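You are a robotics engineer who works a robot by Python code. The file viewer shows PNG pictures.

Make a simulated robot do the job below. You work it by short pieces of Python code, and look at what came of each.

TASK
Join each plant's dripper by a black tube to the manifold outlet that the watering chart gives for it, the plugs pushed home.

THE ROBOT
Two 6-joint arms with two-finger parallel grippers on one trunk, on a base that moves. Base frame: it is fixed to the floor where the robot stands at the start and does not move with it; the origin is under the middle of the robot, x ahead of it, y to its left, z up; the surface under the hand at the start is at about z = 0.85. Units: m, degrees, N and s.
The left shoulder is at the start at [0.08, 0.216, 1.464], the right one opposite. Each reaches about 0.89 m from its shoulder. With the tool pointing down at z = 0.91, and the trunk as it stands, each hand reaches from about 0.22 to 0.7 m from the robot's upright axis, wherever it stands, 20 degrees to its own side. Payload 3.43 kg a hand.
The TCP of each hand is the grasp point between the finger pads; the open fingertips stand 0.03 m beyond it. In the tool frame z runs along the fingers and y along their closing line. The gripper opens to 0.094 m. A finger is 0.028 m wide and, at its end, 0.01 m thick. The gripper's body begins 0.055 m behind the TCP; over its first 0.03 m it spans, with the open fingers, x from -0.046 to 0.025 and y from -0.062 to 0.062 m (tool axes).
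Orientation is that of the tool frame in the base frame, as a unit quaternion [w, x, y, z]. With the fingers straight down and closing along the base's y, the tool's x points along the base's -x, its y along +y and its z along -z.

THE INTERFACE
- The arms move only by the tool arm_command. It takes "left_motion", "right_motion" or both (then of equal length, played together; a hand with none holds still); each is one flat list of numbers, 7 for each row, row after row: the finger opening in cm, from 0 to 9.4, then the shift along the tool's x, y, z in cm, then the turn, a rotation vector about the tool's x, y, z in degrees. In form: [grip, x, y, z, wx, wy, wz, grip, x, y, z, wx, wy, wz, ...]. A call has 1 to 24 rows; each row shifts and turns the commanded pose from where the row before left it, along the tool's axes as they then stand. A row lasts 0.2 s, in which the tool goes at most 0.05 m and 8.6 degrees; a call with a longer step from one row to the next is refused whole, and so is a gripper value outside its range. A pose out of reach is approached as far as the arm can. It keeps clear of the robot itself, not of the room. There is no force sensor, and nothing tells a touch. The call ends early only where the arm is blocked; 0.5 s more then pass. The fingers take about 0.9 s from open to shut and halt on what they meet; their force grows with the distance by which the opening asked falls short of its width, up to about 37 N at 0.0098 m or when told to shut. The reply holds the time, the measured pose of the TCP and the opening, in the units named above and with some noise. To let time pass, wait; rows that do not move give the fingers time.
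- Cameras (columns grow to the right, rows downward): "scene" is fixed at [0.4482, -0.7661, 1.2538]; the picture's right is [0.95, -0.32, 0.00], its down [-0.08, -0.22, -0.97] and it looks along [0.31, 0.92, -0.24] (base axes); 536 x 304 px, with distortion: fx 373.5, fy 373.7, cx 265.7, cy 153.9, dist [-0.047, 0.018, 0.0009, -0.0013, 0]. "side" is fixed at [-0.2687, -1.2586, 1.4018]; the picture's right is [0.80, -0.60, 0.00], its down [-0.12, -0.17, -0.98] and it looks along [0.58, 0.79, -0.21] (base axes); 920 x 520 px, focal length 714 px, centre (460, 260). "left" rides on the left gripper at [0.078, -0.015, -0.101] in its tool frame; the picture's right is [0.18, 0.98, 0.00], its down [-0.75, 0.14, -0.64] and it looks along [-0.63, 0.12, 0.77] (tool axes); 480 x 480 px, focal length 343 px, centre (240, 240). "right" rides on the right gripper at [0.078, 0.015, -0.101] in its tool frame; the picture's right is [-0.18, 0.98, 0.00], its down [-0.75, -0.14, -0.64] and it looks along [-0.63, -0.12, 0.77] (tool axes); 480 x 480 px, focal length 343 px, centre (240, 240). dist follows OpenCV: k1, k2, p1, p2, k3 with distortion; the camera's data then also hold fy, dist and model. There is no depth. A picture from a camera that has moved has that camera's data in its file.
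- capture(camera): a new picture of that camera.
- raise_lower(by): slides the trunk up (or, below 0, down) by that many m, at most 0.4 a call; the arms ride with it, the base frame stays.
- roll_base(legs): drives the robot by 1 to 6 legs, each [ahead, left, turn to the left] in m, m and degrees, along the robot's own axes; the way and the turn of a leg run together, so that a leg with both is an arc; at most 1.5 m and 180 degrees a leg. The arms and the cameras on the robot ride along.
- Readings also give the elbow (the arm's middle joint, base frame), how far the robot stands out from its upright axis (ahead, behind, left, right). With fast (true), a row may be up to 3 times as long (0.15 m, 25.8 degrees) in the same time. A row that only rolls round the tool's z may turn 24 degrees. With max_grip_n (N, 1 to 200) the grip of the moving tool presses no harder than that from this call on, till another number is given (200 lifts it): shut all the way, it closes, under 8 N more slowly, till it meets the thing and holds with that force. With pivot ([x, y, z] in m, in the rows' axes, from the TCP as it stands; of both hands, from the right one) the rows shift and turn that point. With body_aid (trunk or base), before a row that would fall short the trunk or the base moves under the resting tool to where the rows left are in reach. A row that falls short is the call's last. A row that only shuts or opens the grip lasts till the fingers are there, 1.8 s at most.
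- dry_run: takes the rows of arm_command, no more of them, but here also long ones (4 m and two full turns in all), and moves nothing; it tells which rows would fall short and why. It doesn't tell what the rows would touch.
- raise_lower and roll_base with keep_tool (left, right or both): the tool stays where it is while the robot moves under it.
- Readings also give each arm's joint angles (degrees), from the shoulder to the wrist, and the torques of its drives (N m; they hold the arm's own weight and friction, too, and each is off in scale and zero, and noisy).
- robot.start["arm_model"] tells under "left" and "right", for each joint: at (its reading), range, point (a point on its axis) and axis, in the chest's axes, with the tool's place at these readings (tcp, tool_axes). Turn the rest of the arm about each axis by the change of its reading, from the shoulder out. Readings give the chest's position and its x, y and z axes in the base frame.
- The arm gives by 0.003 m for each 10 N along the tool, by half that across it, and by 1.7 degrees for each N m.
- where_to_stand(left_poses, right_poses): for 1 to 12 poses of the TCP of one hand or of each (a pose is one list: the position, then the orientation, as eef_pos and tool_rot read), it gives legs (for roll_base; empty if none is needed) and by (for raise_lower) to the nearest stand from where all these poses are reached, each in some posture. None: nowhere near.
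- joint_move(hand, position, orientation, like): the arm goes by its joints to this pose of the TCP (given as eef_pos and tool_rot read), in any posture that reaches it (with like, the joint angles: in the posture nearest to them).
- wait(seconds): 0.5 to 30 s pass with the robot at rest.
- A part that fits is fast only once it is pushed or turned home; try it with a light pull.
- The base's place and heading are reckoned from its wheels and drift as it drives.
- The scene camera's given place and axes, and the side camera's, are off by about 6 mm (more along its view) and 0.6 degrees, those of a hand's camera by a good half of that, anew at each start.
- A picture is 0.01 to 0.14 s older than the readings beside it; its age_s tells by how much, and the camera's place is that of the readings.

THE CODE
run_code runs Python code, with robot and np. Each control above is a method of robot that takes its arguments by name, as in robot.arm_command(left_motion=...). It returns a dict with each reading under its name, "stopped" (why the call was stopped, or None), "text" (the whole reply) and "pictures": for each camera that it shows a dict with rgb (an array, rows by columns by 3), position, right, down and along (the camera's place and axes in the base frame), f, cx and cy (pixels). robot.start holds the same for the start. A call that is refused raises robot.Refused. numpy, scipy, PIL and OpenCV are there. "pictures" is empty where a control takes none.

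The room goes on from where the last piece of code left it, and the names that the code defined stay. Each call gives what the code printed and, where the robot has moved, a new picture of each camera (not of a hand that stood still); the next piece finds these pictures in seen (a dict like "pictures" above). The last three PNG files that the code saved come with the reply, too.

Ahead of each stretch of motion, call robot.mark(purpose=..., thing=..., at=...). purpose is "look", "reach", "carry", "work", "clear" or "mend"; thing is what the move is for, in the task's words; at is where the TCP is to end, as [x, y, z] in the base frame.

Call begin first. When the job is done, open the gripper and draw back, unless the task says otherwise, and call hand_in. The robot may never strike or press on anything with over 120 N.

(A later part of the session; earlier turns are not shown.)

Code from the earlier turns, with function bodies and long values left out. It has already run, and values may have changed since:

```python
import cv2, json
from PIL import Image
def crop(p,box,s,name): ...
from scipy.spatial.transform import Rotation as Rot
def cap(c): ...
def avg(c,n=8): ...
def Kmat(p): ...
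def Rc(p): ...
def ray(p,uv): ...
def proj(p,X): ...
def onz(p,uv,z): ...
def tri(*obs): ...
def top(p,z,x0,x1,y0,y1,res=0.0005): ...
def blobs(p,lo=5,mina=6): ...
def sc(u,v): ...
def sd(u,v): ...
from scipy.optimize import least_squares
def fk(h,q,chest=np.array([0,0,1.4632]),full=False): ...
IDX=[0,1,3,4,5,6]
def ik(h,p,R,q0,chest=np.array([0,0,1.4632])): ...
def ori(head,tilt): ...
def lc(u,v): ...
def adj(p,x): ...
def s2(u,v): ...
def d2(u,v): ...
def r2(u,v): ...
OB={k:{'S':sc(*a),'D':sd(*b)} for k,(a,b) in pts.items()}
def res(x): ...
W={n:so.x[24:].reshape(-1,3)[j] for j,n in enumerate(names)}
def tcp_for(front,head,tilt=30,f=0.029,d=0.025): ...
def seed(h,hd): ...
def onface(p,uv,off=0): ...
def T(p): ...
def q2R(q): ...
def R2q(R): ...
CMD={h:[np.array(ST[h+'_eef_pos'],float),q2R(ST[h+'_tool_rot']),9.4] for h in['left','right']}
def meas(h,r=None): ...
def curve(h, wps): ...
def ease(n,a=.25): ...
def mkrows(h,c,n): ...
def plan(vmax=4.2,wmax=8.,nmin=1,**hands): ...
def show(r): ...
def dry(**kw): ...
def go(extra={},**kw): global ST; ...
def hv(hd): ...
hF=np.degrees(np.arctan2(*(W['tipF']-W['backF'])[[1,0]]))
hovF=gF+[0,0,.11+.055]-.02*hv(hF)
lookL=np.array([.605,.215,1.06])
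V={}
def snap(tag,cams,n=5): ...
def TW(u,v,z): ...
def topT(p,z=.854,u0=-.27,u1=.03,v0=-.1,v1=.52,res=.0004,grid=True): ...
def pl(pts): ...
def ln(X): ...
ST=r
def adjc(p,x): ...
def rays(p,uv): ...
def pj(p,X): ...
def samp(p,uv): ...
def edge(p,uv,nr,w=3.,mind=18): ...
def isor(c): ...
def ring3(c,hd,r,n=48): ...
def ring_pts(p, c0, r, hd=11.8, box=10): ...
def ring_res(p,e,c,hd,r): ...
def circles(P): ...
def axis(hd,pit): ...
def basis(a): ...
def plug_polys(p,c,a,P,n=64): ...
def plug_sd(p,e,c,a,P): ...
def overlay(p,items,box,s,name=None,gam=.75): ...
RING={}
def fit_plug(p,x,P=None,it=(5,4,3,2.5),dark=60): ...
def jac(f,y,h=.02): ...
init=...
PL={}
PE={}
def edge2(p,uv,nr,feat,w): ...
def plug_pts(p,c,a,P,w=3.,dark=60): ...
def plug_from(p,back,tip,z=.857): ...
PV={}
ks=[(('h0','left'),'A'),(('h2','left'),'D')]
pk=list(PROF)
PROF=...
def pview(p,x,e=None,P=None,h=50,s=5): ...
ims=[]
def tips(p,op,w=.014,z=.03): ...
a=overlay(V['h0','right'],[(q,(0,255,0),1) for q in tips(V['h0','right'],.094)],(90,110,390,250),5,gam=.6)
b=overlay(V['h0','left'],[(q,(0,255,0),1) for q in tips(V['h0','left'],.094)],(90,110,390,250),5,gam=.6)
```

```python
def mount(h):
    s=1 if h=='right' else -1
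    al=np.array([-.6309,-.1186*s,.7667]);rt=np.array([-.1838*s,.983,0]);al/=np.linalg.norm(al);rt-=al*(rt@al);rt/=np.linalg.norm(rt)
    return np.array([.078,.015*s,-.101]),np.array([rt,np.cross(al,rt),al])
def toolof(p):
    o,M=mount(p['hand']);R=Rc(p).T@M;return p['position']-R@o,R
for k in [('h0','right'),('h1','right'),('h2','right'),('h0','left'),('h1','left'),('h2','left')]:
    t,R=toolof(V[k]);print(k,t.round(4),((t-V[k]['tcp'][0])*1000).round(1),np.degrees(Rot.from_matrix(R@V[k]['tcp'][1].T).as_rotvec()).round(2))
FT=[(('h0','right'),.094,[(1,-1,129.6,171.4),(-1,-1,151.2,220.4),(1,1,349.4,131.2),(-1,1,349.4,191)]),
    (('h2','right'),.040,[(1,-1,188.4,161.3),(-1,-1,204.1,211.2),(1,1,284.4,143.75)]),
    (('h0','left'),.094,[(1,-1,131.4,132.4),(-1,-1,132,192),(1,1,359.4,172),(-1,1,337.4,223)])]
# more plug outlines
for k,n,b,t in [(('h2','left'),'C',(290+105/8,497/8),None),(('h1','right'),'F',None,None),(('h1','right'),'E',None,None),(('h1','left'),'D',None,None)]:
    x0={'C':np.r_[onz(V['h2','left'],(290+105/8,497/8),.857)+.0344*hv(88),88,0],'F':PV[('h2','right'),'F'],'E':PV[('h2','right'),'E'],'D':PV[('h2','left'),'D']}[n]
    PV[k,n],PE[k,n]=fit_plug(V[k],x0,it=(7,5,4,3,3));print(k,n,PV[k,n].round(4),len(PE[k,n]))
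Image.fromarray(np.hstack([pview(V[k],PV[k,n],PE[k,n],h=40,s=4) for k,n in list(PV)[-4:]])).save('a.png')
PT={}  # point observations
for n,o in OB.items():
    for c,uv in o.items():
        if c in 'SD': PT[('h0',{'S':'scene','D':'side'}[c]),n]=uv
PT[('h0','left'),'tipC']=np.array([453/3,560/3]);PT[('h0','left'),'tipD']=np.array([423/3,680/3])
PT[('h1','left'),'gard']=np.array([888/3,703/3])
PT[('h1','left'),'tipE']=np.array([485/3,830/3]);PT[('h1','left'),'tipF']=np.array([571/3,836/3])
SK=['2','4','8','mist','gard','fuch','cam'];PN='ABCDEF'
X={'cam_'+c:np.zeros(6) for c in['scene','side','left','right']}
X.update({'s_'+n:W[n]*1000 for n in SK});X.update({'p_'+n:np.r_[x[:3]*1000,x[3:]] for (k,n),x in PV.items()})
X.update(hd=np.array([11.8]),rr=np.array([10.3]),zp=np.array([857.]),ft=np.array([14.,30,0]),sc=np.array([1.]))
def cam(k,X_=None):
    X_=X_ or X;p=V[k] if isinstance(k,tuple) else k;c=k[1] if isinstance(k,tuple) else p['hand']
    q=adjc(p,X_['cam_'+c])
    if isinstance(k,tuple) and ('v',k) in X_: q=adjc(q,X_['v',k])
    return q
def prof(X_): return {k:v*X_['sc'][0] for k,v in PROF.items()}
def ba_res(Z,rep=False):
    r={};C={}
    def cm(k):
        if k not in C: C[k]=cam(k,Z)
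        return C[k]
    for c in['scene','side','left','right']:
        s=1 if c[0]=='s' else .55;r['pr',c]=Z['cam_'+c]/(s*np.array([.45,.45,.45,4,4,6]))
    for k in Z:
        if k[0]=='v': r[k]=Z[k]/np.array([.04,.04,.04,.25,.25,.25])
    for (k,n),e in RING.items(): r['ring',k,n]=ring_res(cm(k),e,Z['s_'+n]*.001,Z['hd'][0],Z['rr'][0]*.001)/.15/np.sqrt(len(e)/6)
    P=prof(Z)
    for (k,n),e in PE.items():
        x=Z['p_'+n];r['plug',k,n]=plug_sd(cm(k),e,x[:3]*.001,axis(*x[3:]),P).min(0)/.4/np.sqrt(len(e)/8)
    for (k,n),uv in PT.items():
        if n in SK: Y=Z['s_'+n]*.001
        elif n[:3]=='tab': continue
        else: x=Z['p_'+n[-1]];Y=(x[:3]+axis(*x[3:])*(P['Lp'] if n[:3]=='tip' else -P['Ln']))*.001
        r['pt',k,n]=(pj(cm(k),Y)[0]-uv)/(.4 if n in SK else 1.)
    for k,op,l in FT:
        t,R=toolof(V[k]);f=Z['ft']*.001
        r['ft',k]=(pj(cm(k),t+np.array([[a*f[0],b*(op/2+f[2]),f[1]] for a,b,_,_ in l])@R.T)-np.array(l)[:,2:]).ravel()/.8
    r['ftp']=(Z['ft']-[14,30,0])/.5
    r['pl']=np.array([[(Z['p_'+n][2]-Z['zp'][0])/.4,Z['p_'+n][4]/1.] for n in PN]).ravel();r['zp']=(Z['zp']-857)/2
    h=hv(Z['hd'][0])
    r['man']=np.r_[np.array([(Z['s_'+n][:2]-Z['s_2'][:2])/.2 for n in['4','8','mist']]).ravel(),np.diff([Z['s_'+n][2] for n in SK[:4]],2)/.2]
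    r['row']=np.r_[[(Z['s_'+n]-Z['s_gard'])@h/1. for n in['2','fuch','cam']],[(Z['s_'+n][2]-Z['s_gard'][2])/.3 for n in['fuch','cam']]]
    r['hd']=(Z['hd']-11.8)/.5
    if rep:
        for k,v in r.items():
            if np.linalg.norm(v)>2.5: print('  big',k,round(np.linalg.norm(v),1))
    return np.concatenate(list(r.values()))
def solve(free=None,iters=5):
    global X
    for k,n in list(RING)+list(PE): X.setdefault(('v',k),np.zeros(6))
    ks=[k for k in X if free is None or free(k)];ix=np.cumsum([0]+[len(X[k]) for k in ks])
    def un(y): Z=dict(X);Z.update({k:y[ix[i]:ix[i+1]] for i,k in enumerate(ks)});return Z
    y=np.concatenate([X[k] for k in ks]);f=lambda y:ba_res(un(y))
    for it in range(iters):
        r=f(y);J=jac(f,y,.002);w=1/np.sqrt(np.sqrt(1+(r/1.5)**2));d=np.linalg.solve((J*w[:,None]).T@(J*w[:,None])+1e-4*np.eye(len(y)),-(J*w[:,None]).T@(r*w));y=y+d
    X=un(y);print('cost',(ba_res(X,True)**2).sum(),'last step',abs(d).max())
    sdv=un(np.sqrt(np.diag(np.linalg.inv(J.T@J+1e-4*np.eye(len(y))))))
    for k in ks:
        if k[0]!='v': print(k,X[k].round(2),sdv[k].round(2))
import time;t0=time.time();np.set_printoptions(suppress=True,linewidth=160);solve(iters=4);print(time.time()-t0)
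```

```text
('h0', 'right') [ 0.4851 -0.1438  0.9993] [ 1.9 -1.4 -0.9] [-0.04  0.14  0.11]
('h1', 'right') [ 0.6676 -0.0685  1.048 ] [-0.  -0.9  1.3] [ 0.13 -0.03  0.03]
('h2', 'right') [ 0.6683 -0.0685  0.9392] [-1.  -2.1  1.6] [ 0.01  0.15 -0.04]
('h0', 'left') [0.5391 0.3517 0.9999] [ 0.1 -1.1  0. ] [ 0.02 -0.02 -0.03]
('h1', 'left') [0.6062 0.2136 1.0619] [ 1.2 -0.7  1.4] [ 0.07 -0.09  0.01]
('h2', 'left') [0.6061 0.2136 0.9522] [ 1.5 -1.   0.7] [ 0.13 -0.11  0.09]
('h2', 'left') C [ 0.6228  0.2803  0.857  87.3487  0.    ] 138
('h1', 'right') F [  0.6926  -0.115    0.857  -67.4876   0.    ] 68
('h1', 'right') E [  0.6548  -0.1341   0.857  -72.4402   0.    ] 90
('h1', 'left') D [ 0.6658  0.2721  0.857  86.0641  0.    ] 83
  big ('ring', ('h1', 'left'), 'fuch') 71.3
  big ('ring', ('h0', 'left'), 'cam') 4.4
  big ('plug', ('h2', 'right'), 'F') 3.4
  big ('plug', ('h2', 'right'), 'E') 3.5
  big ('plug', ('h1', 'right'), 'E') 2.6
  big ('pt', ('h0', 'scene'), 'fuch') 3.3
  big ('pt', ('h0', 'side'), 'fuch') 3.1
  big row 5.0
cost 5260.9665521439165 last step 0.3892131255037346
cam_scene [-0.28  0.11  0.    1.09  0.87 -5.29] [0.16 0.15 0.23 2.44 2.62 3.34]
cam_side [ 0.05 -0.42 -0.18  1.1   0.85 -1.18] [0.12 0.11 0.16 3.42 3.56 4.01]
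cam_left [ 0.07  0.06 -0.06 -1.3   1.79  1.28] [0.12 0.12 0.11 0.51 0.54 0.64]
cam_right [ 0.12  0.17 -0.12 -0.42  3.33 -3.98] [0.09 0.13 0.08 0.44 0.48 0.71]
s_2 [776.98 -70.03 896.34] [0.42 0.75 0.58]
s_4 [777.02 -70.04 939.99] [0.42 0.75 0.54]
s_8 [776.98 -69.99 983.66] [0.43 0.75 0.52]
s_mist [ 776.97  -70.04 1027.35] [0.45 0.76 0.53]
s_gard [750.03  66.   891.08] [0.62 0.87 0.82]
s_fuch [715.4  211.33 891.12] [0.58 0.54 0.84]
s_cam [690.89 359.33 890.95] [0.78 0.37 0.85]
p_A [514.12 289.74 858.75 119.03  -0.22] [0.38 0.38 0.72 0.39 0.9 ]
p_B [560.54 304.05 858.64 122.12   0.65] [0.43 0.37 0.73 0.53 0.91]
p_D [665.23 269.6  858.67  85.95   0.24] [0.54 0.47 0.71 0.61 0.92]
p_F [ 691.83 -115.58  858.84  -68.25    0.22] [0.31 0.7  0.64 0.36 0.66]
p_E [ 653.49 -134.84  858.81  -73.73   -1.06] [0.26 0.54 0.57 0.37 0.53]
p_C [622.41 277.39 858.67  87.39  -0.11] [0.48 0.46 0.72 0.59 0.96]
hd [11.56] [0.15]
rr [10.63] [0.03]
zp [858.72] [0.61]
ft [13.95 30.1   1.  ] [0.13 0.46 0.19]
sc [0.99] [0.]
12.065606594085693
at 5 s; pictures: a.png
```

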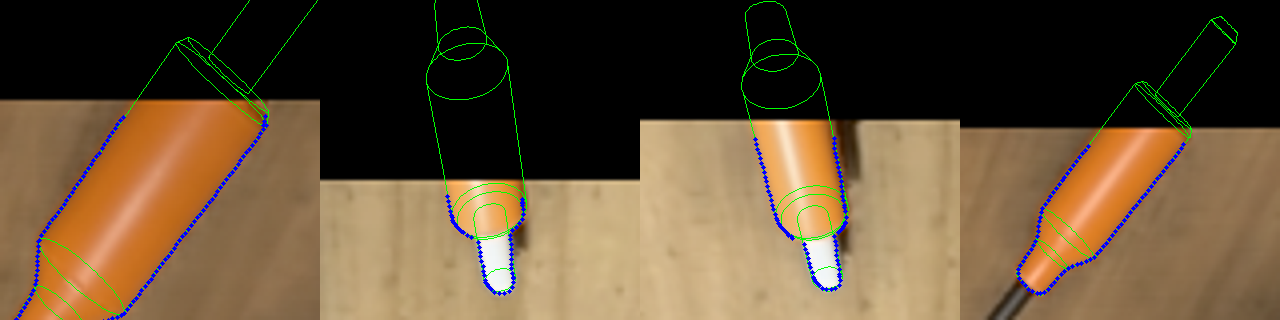

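```python
def ring_init(k,n):
    e=RING[k,n];c=np.array(cv2.fitEllipse(e.astype(np.float32))[0]);p=cam(k);d=rays(p,c)[0];h=hv(X['hd'][0])
    return p['position']+d*((X['s_gard']*.001-p['position'])@h)/(d@h)
X['s_fuch']=ring_init(('h1','left'),'fuch')*1000;print(X['s_fuch'])
X['v',('h1','left')]=np.zeros(6);X['v',('h2','left')]=np.zeros(6)
solve(iters=5)
```

```text
[719.81152914 213.79374912 893.64259646]
  big ('ring', ('h1', 'left'), 'fuch') 4.1
  big ('ring', ('h0', 'left'), 'cam') 3.4
  big ('plug', ('h2', 'right'), 'F') 3.4
  big ('plug', ('h2', 'right'), 'E') 3.5
  big ('plug', ('h1', 'right'), 'E') 2.6
cost 133.70521720984883 last step 0.02375844920285494
cam_scene [-0.25 -0.04 -0.04 -0.3   1.11 -3.95] [0.16 0.15 0.23 2.44 2.61 3.34]
cam_side [ 0.08 -0.48 -0.21  0.11  0.66 -0.07] [0.12 0.11 0.16 3.41 3.56 4.  ]
cam_left [ 0.06  0.2   0.09 -0.93  1.7   1.45] [0.12 0.13 0.11 0.52 0.54 0.64]
cam_right [ 0.14  0.28 -0.16 -0.15  3.12 -3.1 ] [0.1  0.14 0.09 0.44 0.49 0.71]
s_2 [777.02 -70.81 896.07] [0.42 0.75 0.58]
s_4 [777.04 -70.81 939.65] [0.42 0.75 0.54]
s_8 [777.02 -70.77 983.25] [0.43 0.75 0.52]
s_mist [ 777.01  -70.81 1026.88] [0.44 0.76 0.53]
s_gard [750.66  65.39 890.03] [0.63 0.87 0.82]
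s_fuch [721.16 212.47 890.06] [0.59 0.55 0.84]
s_cam [691.97 359.27 889.87] [0.78 0.38 0.84]
p_A [514.4  289.33 858.54 119.06  -0.31] [0.38 0.38 0.73 0.39 0.9 ]
p_B [560.85 303.68 858.41 122.14   0.54] [0.44 0.37 0.73 0.53 0.91]
p_D [664.67 269.43 858.5   85.83   0.13] [0.53 0.47 0.71 0.61 0.92]
p_F [ 691.91 -116.13  858.62  -68.4     0.22] [0.31 0.7  0.65 0.37 0.66]
p_E [ 653.59 -135.32  858.55  -73.85   -1.01] [0.26 0.54 0.57 0.37 0.53]
p_C [622.02 277.18 858.45  87.35  -0.09] [0.48 0.46 0.72 0.59 0.96]
hd [11.32] [0.15]
rr [10.59] [0.03]
zp [858.5] [0.62]
ft [13.89 30.08  0.85] [0.13 0.46 0.19]
sc [0.99] [0.]
at 5 s; pictures: none, as the robot has not moved
```

```python
TILT=22;FSH=.0275;ZG=.8853
def grasp_pose(x,tilt=TILT,roll=0,f=FSH,zg=ZG):
    c=x[:3]*.001;R=Rot.from_rotvec(hv(x[3])*np.radians(roll)).as_matrix()
    return c+R@(-f*hv(x[3])+[0,0,zg-c[2]]),R@ori(x[3],tilt)
g,Rg=grasp_pose(X['p_F']);print(g)
robot.mark(purpose='reach',thing='plug of the Gardenia tube',at=g.round(3).tolist())
r=go(right=[(g+[0,0,.02]-.004*hv(-68),Rg,3.2),(g,Rg,3.2)],vmax=1.6)
snap('gF',['right'])
p=cam(('gF','right'));print(toolof(V['gF','right'])[0])
x=X['p_F']*[.001,.001,.001,1,1]
overlay(p,[(q,(0,255,0),1) for q in plug_polys(p,x[:3],axis(*x[3:]),prof(X))],(150,100,330,280),5,'a.png');
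```

```text
[ 0.68178862 -0.09055758  0.8853    ]
left [0.6054 0.2151 0.95  ] err mm [ 0.4  0.1 -0. ] deg [-0.01 -0.05  0.13] open 0.0941 q [3.6, 29.2, 0.0, 85.0, 10.3, -111.3, -71.4]
right [ 0.683  -0.0889  0.8855] err mm [1.2 1.7 0.2] deg [ 0.2  -0.16  0.02] open 0.0323 q [-19.0, 47.4, 0.0, 38.5, -22.0, -84.9, 89.1]
t 7.0 chest [0.0012, -0.0001, 1.3525] stopped None
[ 0.6826314  -0.09057935  0.88455447]
at 7 s; pictures: scene, right, side, a.png
```

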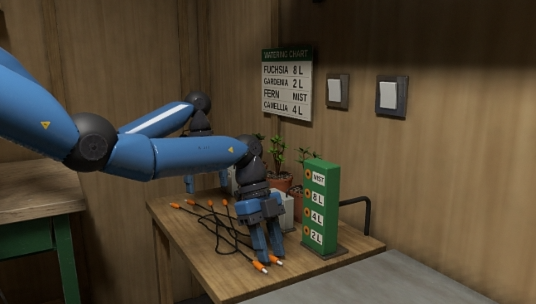

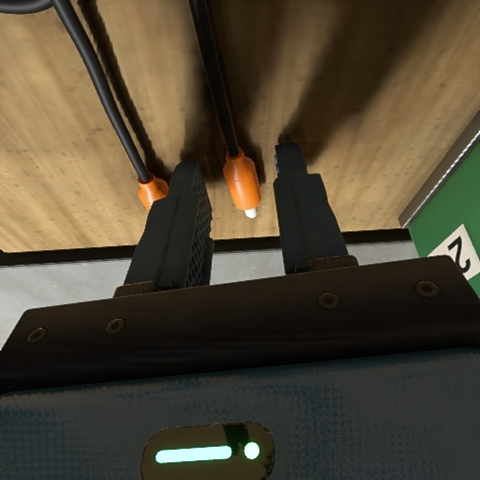

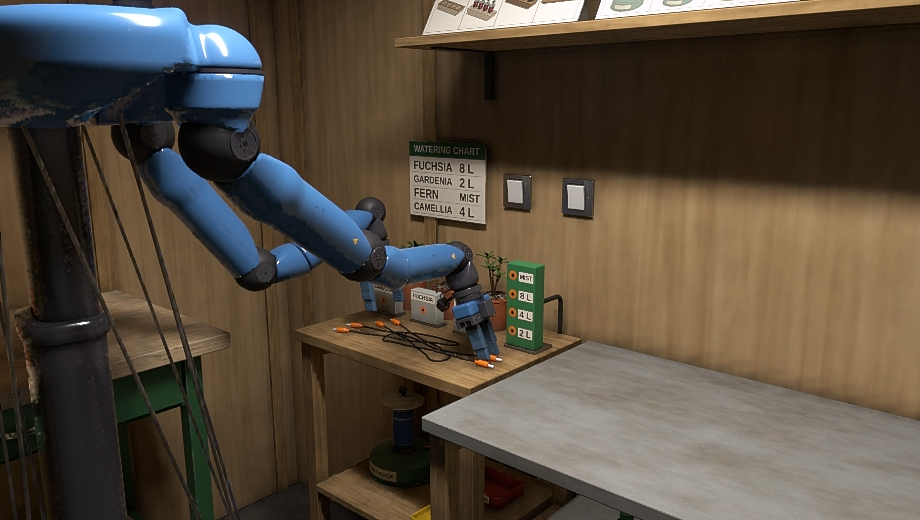

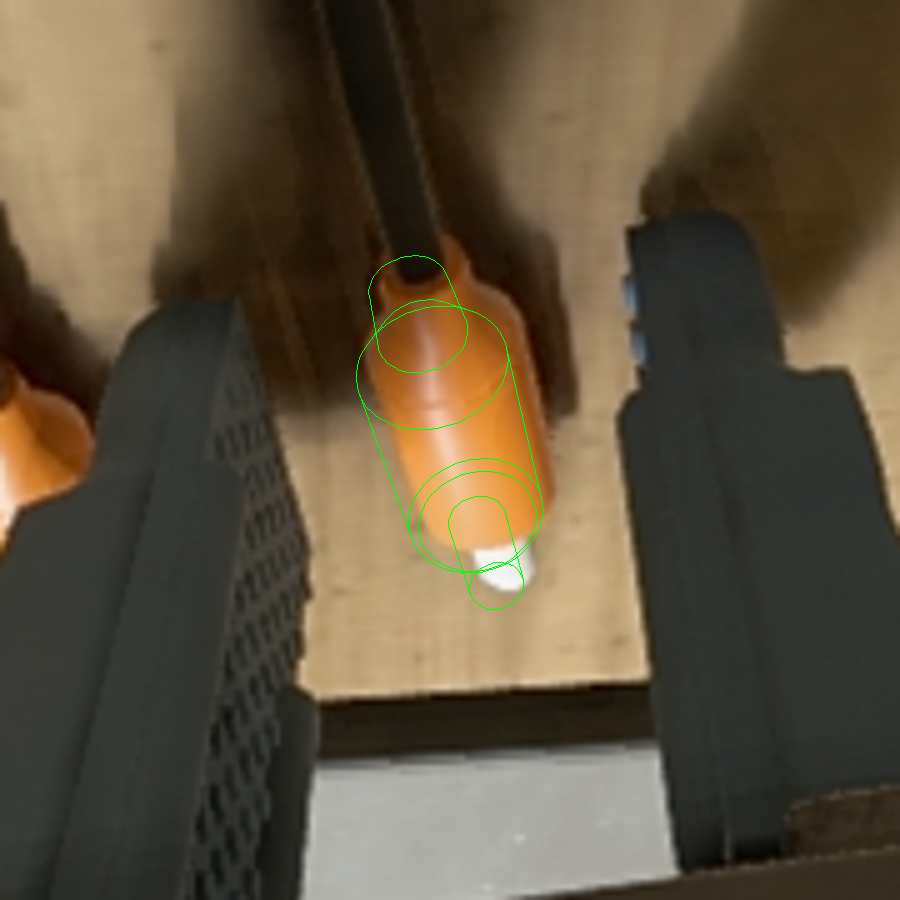

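```python
p=cap('left');print(p['position'],V['h2','left']['position'],p['along'],V['h2','left']['along'])
time.sleep(.3);p=cap('left');print(p['position'],cap('right')['position'],V['gF','right']['position'],seen['right']['position'],ST['pictures']['right']['position'] if 'right' in ST['pictures'] else None)
print(np.abs(p['rgb'].astype(float)-V['h2','left']['rgb'])[:130].mean())
print(cv2.phaseCorrelate(p['rgb'][:128,100:356,0].astype(np.float32),V['h2','left']['rgb'][:128,100:356,0].astype(np.float32)))
k=('gF','right');x,e=fit_plug(cam(k),X['p_F']*[.001,.001,.001,1,1],prof(X),it=(6,5,4,3,3));print(x)
Image.fromarray(pview(cam(k),x,e,prof(X),h=50,s=8)).save('a.png')
print(ST['text'])
```

```text
[0.5629 0.2986 1.0363] [0.5621 0.2984 1.0382] [ 0.3486 -0.6796 -0.6454] [ 0.3502 -0.6782 -0.6461]
[0.5629 0.2986 1.0363] [0.6559 0.0172 0.9492] [0.6559 0.0172 0.9492] [0.6559 0.0172 0.9492] None
12.987735042735043
((0.02999869617774209, -0.6382616985182494), 1.0036779448855668)
[  0.69216999  -0.11264088   0.85861775 -68.64349111   0.21574013]
time: 7.0
left_eef_pos: [0.6054, 0.2151, 0.95]
left_tool_rot: [0.071, 0.585, 0.807, -0.051]
left_opening: 0.0941
left_joint angles: [3.6, 29.2, 0.0, 85.0, 10.3, -111.3, -71.4]
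left_joint torques: [-0.29, 15.02, -1.54, 6.29, -0.02, 0.18, 0.06]
left_elbow: [0.2879, 0.2275, 1.0549]
right_eef_pos: [0.683, -0.0889, 0.8855]
right_tool_rot: [0.158, 0.552, 0.812, -0.105]
right_opening: 0.0323
right_joint angles: [-19.0, 47.4, 0.0, 38.5, -22.0, -84.9, 89.1]
right_joint torques: [0.74, 21.93, 0.94, 7.21, -0.45, 0.01, 0.16]
right_elbow: [0.3544, -0.1194, 1.1357]
right joints allow a turn about the tool's z of: [80.0, -260.0]
trunk travel left (down, up): [-0.685, 0.155]
robot x, y, heading: [0.0028, -0.0019, 0.1]
stands out: [0.727, 0.332, 0.327, 0.304]
chest position: [0.0012, -0.0001, 1.3525]
chest axes: [[1.0, 0.0, -0.0003], [0.0, 1.0, 0.0], [0.0003, 0.0, 1.0]]
at 7 s; pictures: a.png
```

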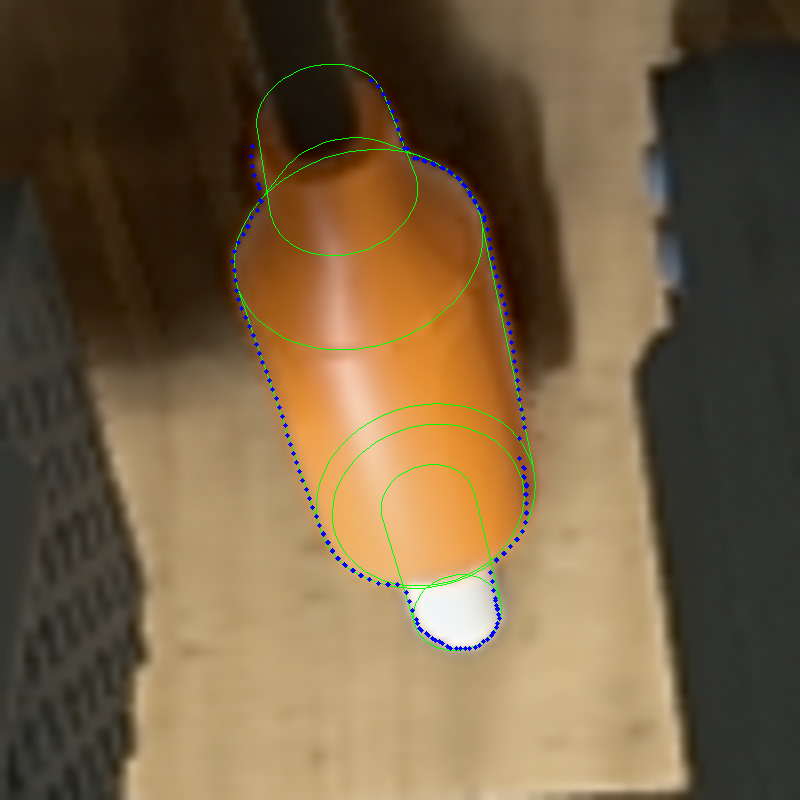

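```python
def fuse(p,cmd=None,wc=.35):
    t1,R1=toolof(p) if 'raw' not in p else p['raw'];p['raw']=(t1,R1);t2,R2=p['tcp']
    ts=[t1,t2];Rs=[R1,R2];w=[.5,.5]
    if cmd is not None and wc>0: ts.append(cmd[0]);Rs.append(cmd[1]);w=[(1-wc)/2]*2+[wc]
    t=np.average(ts,0,w);R=Rot.from_matrix(np.array(Rs)).mean(w).as_matrix();o,M=mount(p['hand'])
    p['position']=t+R@o;p['right'],p['down'],p['along']=M@R.T;p['cmd']=cmd
fuse(V['h0','left']);fuse(V['h0','right'])
fuse(V['h1','left'],(lookL,ori(-72,10)));fuse(V['h2','left'],(lookL-[0,0,.11],ori(-72,10)))
fuse(V['h1','right'],(hovF,ori(hF,30)));fuse(V['h2','right'],(hovF-[0,0,.11],ori(hF,30)));fuse(V['gF','right'],CMD['right'][:2])
def snap(tag,cams,n=5,wc=.35):
    for c in cams:
        p=avg(c,n);V[tag,c]=p
        if c in('left','right'): p['tcp']=meas(c);p['hand']=c;fuse(p,[CMD[c][0].copy(),CMD[c][1].copy()],wc)
PE[k,'F']=e
import inspect
_old=ba_res
def ba_res(Z,rep=False):
    r={};C={}
    def cm(k):
        if k not in C: C[k]=cam(k,Z)
        return C[k]
    for c in['scene','side','left','right']:
        s=1 if c[0]=='s' else .55;r['pr',c]=Z['cam_'+c]/(s*np.array([.45,.45,.45,4,4,6]))
    for k in Z:
        if k[0]=='v': r[k]=Z[k]/np.array([.09,.09,.09,.6,.6,.6])
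    for (k,n),e in RING.items(): r['ring',k,n]=ring_res(cm(k),e,Z['s_'+n]*.001,Z['hd'][0],Z['rr'][int(n not in SK[:4])]*.001)/.15/np.sqrt(len(e)/6)
    P=prof(Z)
    for (k,n),e in PE.items():
        x=Z['p_'+n];r['plug',k,n]=plug_sd(cm(k),e,x[:3]*.001,axis(*x[3:]),P).min(0)/.4/np.sqrt(len(e)/8)
    for (k,n),uv in PT.items():
        if n in SK: Y=Z['s_'+n]*.001
        elif n[:3]=='tab': continue
        else: x=Z['p_'+n[-1]];Y=(x[:3]+axis(*x[3:])*(P['Lp'] if n[:3]=='tip' else -P['Ln']))*.001
        r['pt',k,n]=(pj(cm(k),Y)[0]-uv)/(.4 if n in SK else 1.)
    for k,op,l in FT:
        t,R=toolof(V[k]);f=Z['ft']*.001
        r['ft',k]=(pj(adjc(V[k],Z['cam_'+k[1]]),t+np.array([[a*f[0],b*(op/2+f[2]),f[1]] for a,b,_,_ in l])@R.T)-np.array(l)[:,2:]).ravel()/.8
    r['ftp']=(Z['ft']-[14,30,0])/.5
    r['pl']=np.array([[(Z['p_'+n][2]-Z['zp'][0])/.4,Z['p_'+n][4]/1.] for n in PN]).ravel();r['zp']=(Z['zp']-857)/2
    h=hv(Z['hd'][0])
    r['man']=np.r_[np.array([(Z['s_'+n][:2]-Z['s_2'][:2])/.2 for n in['4','8','mist']]).ravel(),np.diff([Z['s_'+n][2] for n in SK[:4]],2)/.2]
    r['row']=np.r_[[(Z['s_'+n]-Z['s_gard'])@h/1. for n in['2','fuch','cam']],[(Z['s_'+n][2]-Z['s_gard'][2])/.3 for n in['fuch','cam']]]
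    r['hd']=(Z['hd']-11.8)/.5;r['rr']=np.diff(Z['rr'])/.3
    if rep:
        for k,v in r.items():
            if np.linalg.norm(v)>2.5: print('  big',k,round(np.linalg.norm(v),1))
    return np.concatenate(list(r.values()))
X['rr']=np.array([10.5,10.4])
solve(iters=4)
p=cam(k);t,R=toolof(V[k]);xx=X['p_F'][:3]*.001;Mv=adjc(V[k],X['cam_right'])
def in_tool(k,Xw):
    # a world point, as seen in view k, in that hand's tool frame
    p=cam(k);q=adjc(V[k],X['cam_'+k[1]]);t,R=toolof(V[k]);return R.T@(q['position']+Rc(q).T@(Rc(p)@(Xw-p['position']))-t)
c=in_tool(k,xx);print('shoulder in tool',c*1000,'fwd,left,up',(ori(0,TILT)@c*1000).round(2))
```

```text
big ('ring', ('h1', 'left'), 'fuch') 4.0
  big ('plug', ('h2', 'right'), 'F') 3.3
  big ('plug', ('h2', 'right'), 'E') 3.5
  big ('plug', ('h1', 'right'), 'E') 2.7
  big ('plug', ('gF', 'right'), 'F') 3.6
cost 126.5212009586396 last step 0.07215394571095385
cam_scene [-0.27  0.01 -0.07  0.36  1.5  -4.54] [0.16 0.15 0.24 2.51 2.66 3.56]
cam_side [ 0.07 -0.46 -0.23  0.32  1.23 -0.53] [0.12 0.12 0.16 3.45 3.57 4.3 ]
cam_left [ 0.11  0.   -0.03 -1.34  1.72  1.76] [0.15 0.13 0.13 0.43 0.54 0.76]
cam_right [-0.01  0.2  -0.08 -0.4   3.65 -3.4 ] [0.13 0.15 0.1  0.43 0.48 0.85]
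s_2 [777.59 -69.58 895.04] [0.63 0.84 0.81]
s_4 [777.61 -69.62 938.76] [0.64 0.84 0.73]
s_8 [777.58 -69.57 982.48] [0.64 0.84 0.7 ]
s_mist [ 777.58  -69.61 1026.2 ] [0.65 0.85 0.7 ]
s_gard [750.48  66.4  889.81] [0.74 0.95 0.96]
s_fuch [720.58 213.33 889.86] [0.72 0.64 0.98]
s_cam [691.57 359.94 889.78] [0.99 0.69 0.99]
p_A [514.48 289.94 857.66 119.1   -0.26] [0.62 0.64 0.87 0.4  0.9 ]
p_B [561.04 304.34 857.53 122.17   0.62] [0.65 0.63 0.88 0.54 0.91]
p_D [664.52 269.98 857.56  85.93   0.33] [0.66 0.61 0.86 0.62 0.92]
p_F [ 692.19 -114.82  857.73  -68.41    0.37] [0.46 0.82 0.8  0.29 0.56]
p_E [ 653.86 -134.17  857.58  -73.82   -1.11] [0.44 0.76 0.77 0.38 0.54]
p_C [621.77 277.85 857.57  87.39  -0.04] [0.59 0.61 0.87 0.6  0.97]
hd [11.44] [0.16]
rr [10.64 10.39] [0.05 0.07]
zp [857.6] [0.79]
ft [13.89 30.07  0.86] [0.13 0.47 0.22]
sc [0.99] [0.]
shoulder in tool [-14.00088435   0.38001892  35.19897068] fwd,left,up [ 26.17   0.38 -27.39]
at 7 s; pictures: none, as the robot has not moved
```

```python
def grip(h,g,pre=None,**kw):
    global ST
    rows=[]
    if pre is not None:
        rows+=[max(g,min(CMD[h][2],2.6))]+list(CMD[h][1].T@pre*100)+[0,0,0];CMD[h][0]=CMD[h][0]+pre
    rows+=[g,0,0,0,0,0,0];CMD[h][2]=g
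    ST=robot.arm_command(**{h+'_motion':[float(v) for v in rows]},**kw);show(ST)
grip('right',0,pre=-.0013*hv(-68.4))
snap('cF',['right'])
k=('cF','right');p=cam(k);x,e=fit_plug(p,X['p_F']*[.001,.001,.001,1,1],prof(X),it=(6,5,4,3,3));print(x)
print((ori(0,TILT)@in_tool(k,x[:3])*1000).round(2))
Image.fromarray(pview(p,x,e,prof(X),h=50,s=8)).save('a.png')
if .008<ST['right_opening']<.016:
    nn=hv(X['hd'][0]);HD=X['hd'][0]
    tgt=X['s_2']*.001-(.0275+.0136+.016)*nn+[0,0,.0274]
    robot.mark(purpose='carry',thing='Gardenia tube plug to the 2 L outlet',at=tgt.round(3).tolist())
    p0=CMD['right'][0]
    go(right=[(p0+[0,0,.018],ori(-60,TILT),0),(tgt,ori(HD,TILT),0)])
    snap('i2a',['right']);crop(V['i2a','right'],(150,100,330,280),5,'b.png')
```

```text
left [0.6054 0.2152 0.95  ] err mm [ 0.4  0.2 -0. ] deg [-0.01 -0.05  0.13] open 0.0941 q [3.6, 29.2, 0.0, 85.0, 10.3, -111.3, -71.4]
right [ 0.6815 -0.0893  0.8849] err mm [ 0.2  0.  -0.4] deg [ 0.2  -0.16  0.02] open 0.0127 q [-19.0, 47.2, 0.0, 38.7, -22.0, -85.0, 89.1]
t 7.6 chest [0.0012, -0.0001, 1.3525] stopped None
[  0.69086414  -0.11439639   0.85773328 -68.46971015   0.37118663]
[ 26.8   -0.07 -27.51]
left [0.6054 0.2152 0.9499] err mm [ 0.4  0.2 -0.1] deg [-0.01 -0.05  0.13] open 0.0941 q [3.6, 29.2, 0.0, 85.0, 10.3, -111.3, -71.4]
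right [ 0.7222 -0.0809  0.9215] err mm [ 0.6  0.  -0.9] deg [0.07 0.11 0.15] open 0.0127 q [-12.0, 39.7, 0.0, 59.4, -0.2, -77.1, 0.5]
t 10.7 chest [0.0013, -0.0, 1.3525] stopped None
at 11 s; pictures: scene, right, side, a.png, b.png
```

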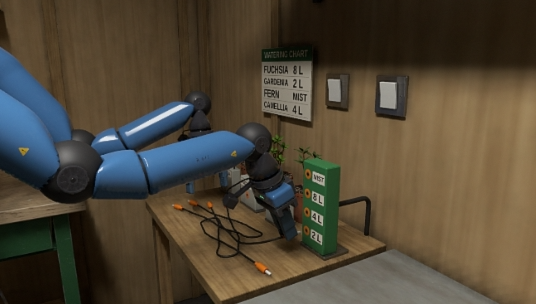

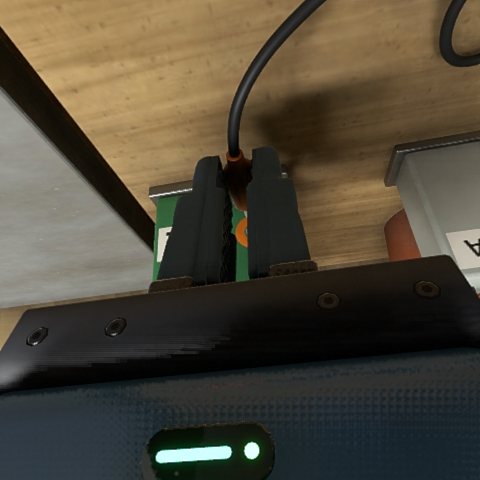

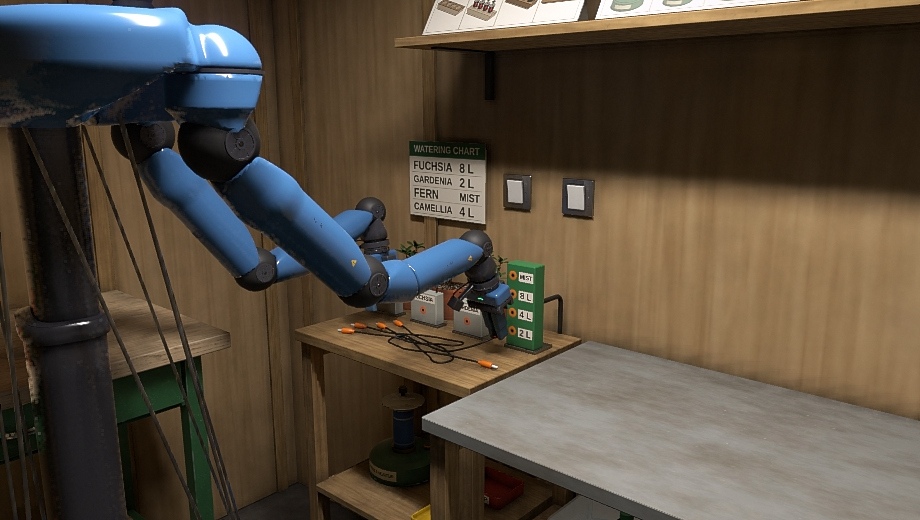

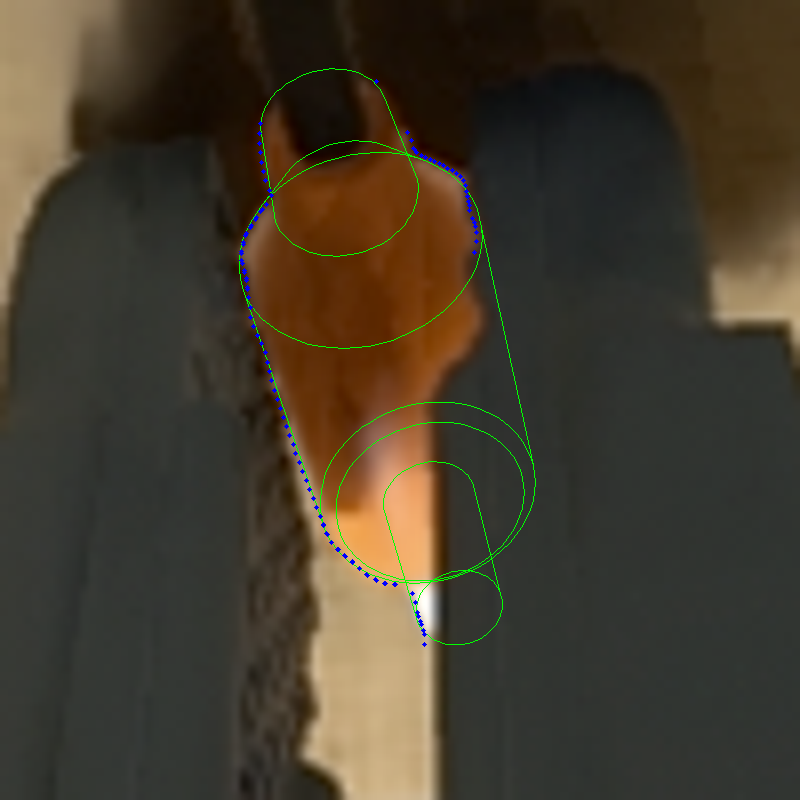

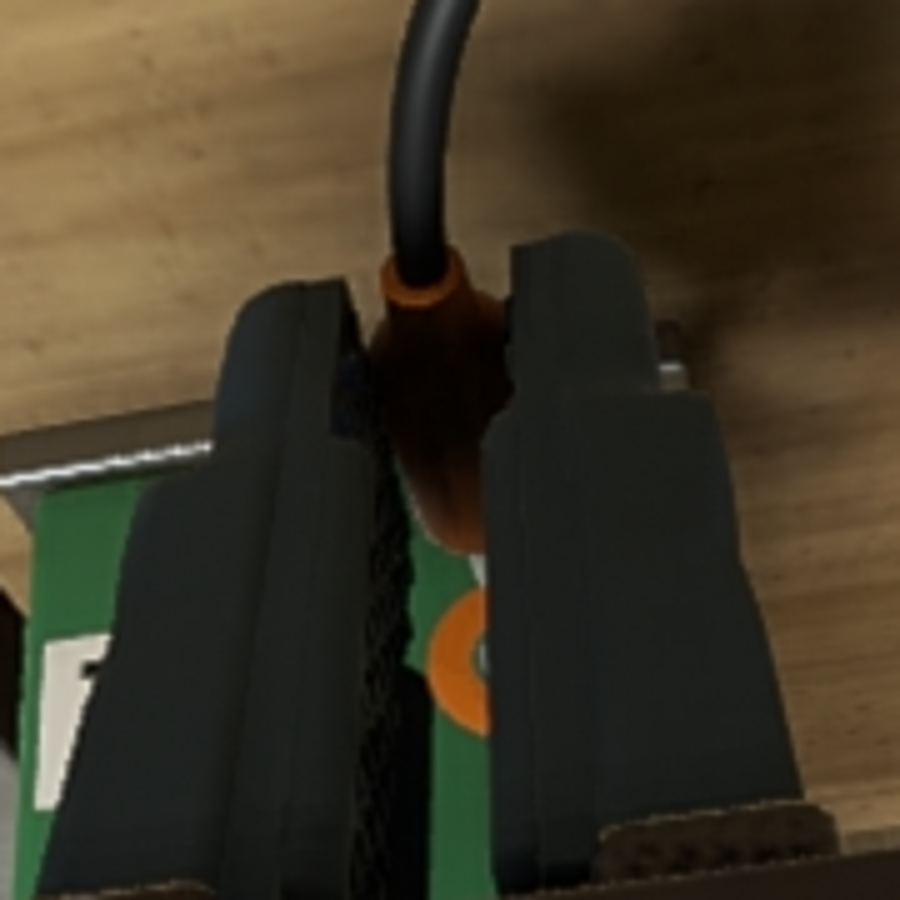

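```python
def ring_pts2(k,n,iters=(5,4,3,2.5)):
    p=cam(k);c=X['s_'+n]*.001;r=X['rr'][int(n not in SK[:4])]*.001;uv=pj(p,ring3(c,X['hd'][0],r,96))
    tg=np.roll(uv,-1,0)-np.roll(uv,1,0);nr=np.c_[tg[:,1],-tg[:,0]];nr/=np.linalg.norm(nr,axis=1,keepdims=True);nr*=np.sign(((uv-uv.mean(0))*nr).sum())
    for w in iters:
        e,ok,ci,co=edge(p,uv,nr,w);ci=samp(p,e-2*nr);co=samp(p,e+2*nr);co2=samp(p,e+3.2*nr)
        if n in SK[:4]: bg=lambda c:(c[:,1]>1.2*c[:,0])&(c[:,1]>1.15*c[:,2])
        else: bg=lambda c:(c[:,1]>.8*c[:,0])&(c.sum(1)>.6*ci.sum(1))
        ok&=isor(ci)&bg(co)&bg(co2);ok&=np.roll(ok,1)&np.roll(ok,-1)
        t=((e-uv)*nr).sum(1);z=np.linalg.lstsq(np.r_[nr[ok],np.eye(2)*.2],np.r_[t[ok],0,0],rcond=None)[0];uv=uv+z
    return e[ok]
def inhand(k,c0,pit0=0,P=None,lat=0):
    # plug pose in the levelled tool frame (fwd,left,up in mm, pitch): fitted to the outline, fwd held near c0
    P=P or prof(X);q=adjc(V[k],X['cam_'+k[1]]);t,R=toolof(V[k]);Mx=R@ori(0,TILT).T
    def pose(y): return t+Mx@y[:3]*.001,Mx@axis(y[4],y[3])
    y=np.r_[c0,pit0,0]
    for w in(4,3,2.5):
        e=plug_pts(q,*pose(y),P,w)
        f=lambda y:np.r_[plug_sd(q,e,*pose(y),P).min(0)/.4/np.sqrt(len(e)/8),(y[0]-c0[0])/.5,(y[2]-c0[2])/1.5,(y[1]-c0[1])/.5,(y[3]-pit0)/2,y[4]/.5]
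        y=least_squares(f,y,jac=lambda y:jac(f,y),loss='soft_l1').x
    c,a=pose(y);im=overlay(q,[(h,(0,255,0),1) for h in plug_polys(q,c,a,P)]+[(e,(0,0,255),0)],(190,130,290,260),8,gam=.5)
    return y,im
def sock_in_hand(k,n): return ori(0,TILT)@in_tool(k,X['s_'+n]*.001)*1000
k=('i2a','right');RING[k,'2']=ring_pts2(k,'2');print(len(RING[k,'2']),'before',sock_in_hand(k,'2').round(2))
solve(iters=3)
print('socket',sock_in_hand(k,'2').round(2))
c0=ori(0,TILT)@in_tool(('gF','right'),X['p_F'][:3]*.001)*1000;print(c0)
yc,imc=inhand(('cF','right'),np.array([c0[0]+1.1,0,c0[2]]));print('closed',yc.round(2))
y,im=inhand(k,np.array([c0[0]+1.1,0,c0[2]]));print('now',y.round(2))
for z in RING[k,'2']: cv2.circle(im,tuple(int(t) for t in (z-[190,130])*8),2,(255,0,255),-1)
Image.fromarray(np.hstack([imc,im])).save('a.png')
```

```text
28 before [ 56.06   0.14 -26.87]
  big ('ring', ('h1', 'left'), 'fuch') 3.9
  big ('ring', ('i2a', 'right'), '2') 3.0
  big ('plug', ('h2', 'right'), 'F') 3.3
  big ('plug', ('h2', 'right'), 'E') 3.5
  big ('plug', ('h1', 'right'), 'E') 2.7
  big ('plug', ('gF', 'right'), 'F') 3.6
cost 136.13707709293504 last step 0.08050992316649165
cam_scene [-0.26  0.01 -0.08  0.59  1.48 -5.23] [0.16 0.15 0.24 2.49 2.65 3.48]
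cam_side [ 0.08 -0.46 -0.24  0.56  1.12 -1.48] [0.12 0.12 0.16 3.44 3.57 4.16]
cam_left [ 0.12 -0.01 -0.05 -1.38  1.65  1.88] [0.15 0.15 0.13 0.49 0.53 0.71]
cam_right [-0.01  0.24 -0.1  -0.26  3.59 -3.15] [0.13 0.14 0.1  0.41 0.47 0.72]
s_2 [777.83 -70.01 894.9 ] [0.58 0.53 0.64]
s_4 [777.85 -70.05 938.65] [0.58 0.54 0.59]
s_8 [777.82 -70.   982.38] [0.58 0.54 0.58]
s_mist [ 777.82  -70.05 1026.13] [0.59 0.55 0.6 ]
s_gard [750.71  66.11 889.6 ] [0.69 0.84 0.83]
s_fuch [720.79 213.17 889.64] [0.65 0.58 0.85]
s_cam [691.85 359.93 889.56] [0.91 0.69 0.87]
p_A [514.59 289.94 857.48 119.09  -0.24] [0.6  0.63 0.79 0.4  0.9 ]
p_B [561.16 304.33 857.36 122.16   0.64] [0.62 0.63 0.8  0.54 0.91]
p_D [664.67 269.89 857.39  85.91   0.27] [0.63 0.58 0.78 0.61 0.92]
p_F [ 692.34 -115.19  857.56  -68.46    0.39] [0.45 0.62 0.7  0.28 0.56]
p_E [ 653.97 -134.51  857.42  -73.86   -1.1 ] [0.43 0.61 0.69 0.38 0.53]
p_C [621.89 277.76 857.4   87.39  -0.05] [0.57 0.59 0.79 0.6  0.97]
hd [11.41] [0.15]
rr [10.65 10.4 ] [0.04 0.06]
zp [857.43] [0.7]
ft [13.87 30.1   0.81] [0.13 0.47 0.2 ]
sc [1.] [0.]
socket [ 56.42  -0.7  -26.69]
[ 26.48037596   0.3555859  -27.63898068]
closed [ 27.45  -0.07 -27.71   1.62  -0.  ]
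now [ 27.62   0.02 -26.99   0.23   0.02]
at 11 s; pictures: a.png
```

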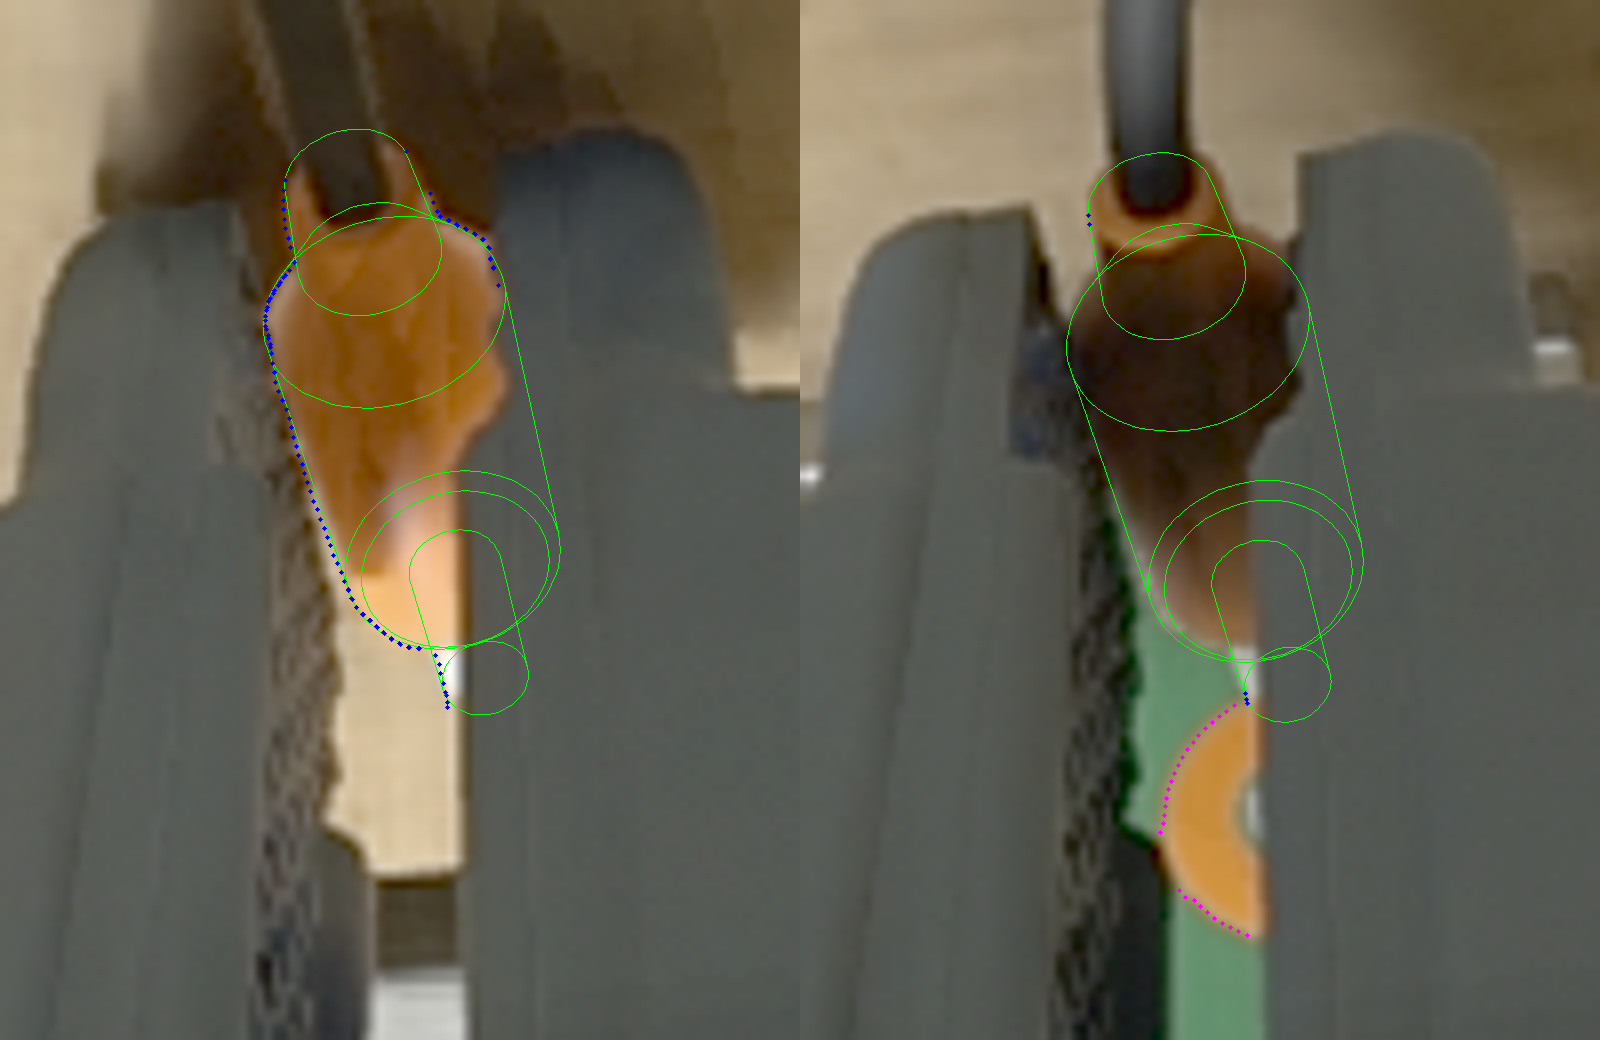

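```python
HD=X['hd'][0];nn=hv(HD);vv=hv(HD+90);up=np.array([0,0,1.])
def Jpos(h,q):
    p0,R0=fk(h,q);J=[]
    for i in IDX:
        d=np.array(q,float);d[i]+=.1;p,R=fk(h,d);J.append(np.r_[(p-p0),Rot.from_matrix(R@R0.T).as_rotvec()]/np.radians(.1))
    return np.array(J)
def force(h,r,r0):
    dt=(np.array(r[h+'_joint torques'])-np.array(r0[h+'_joint torques']))[IDX];J=Jpos(h,r[h+'_joint angles'])[:,:3]
    w=np.array([1,.7,1,3,3,3.]);F=np.linalg.lstsq(J*w[:,None],dt*w,rcond=None)[0]
    return np.array([F@nn,F@vv,F[2]]).round(1),dt.round(2)
def slide(h,f,l=0,u=0,g=None,vmax=.8,first=None):
    p,R,g0=CMD[h];g=g0 if g is None else g;w=[(p+(f*nn+l*vv+u*up)*.001,R,g)]
    if first is not None: w=[(p+(first*nn+l*vv+u*up)*.001,R,g)]+w
    return go(vmax=vmax,**{h:w})
r0=ST
robot.mark(purpose='work',thing='push the plug into the 2 L outlet',at=(CMD['right'][0]+.030*nn).round(3).tolist())
r=slide('right',19.5,-.7,.8,first=9)
print(force('right',r,r0));snap('i2b',['right'],wc=0)
def cmpv(ks,name='a.png',box=(190,130,290,260),s=6,gam=.5): Image.fromarray(np.hstack([overlay(V[k],[],box,s,gam=gam) for k in ks])).save(name)
cmpv([('i2a','right'),('i2b','right')])
k=('i2b','right');RING[k,'2']=ring_pts2(k,'2');print(len(RING[k,'2']));X['v',k]=np.zeros(6);solve(lambda q:q==('v',k),3);print(sock_in_hand(k,'2').round(2));del RING[k,'2']
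```

```text
left [0.6049 0.2152 0.9503] err mm [-0.1  0.2  0.3] deg [ 0.08 -0.12  0.13] open 0.0941 q [3.6, 29.2, 0.0, 85.0, 10.3, -111.3, -71.4]
right [ 0.7408 -0.0773  0.9219] err mm [-0.1  0.4 -1.3] deg [-0.03  0.21  0.02] open 0.0127 q [-11.9, 44.3, 0.0, 51.0, -0.2, -73.6, 0.5]
t 11.7 chest [0.0005, -0.0, 1.3525] stopped None
(array([ 3. , -0.2,  0. ]), array([ 0.11,  1.47,  0.47, -0.05,  0.56, -0.01]))
12
  big ('ring', ('h1', 'left'), 'fuch') 3.9
  big ('ring', ('i2a', 'right'), '2') 3.0
  big ('ring', ('i2b', 'right'), '2') 2.7
  big ('plug', ('h2', 'right'), 'F') 3.3
  big ('plug', ('h2', 'right'), 'E') 3.5
  big ('plug', ('h1', 'right'), 'E') 2.7
  big ('plug', ('gF', 'right'), 'F') 3.6
cost 143.58227883182002 last step 0.01772759829024698
[ 37.62   0.05 -27.27]
at 12 s; pictures: scene, right, side, a.png
```

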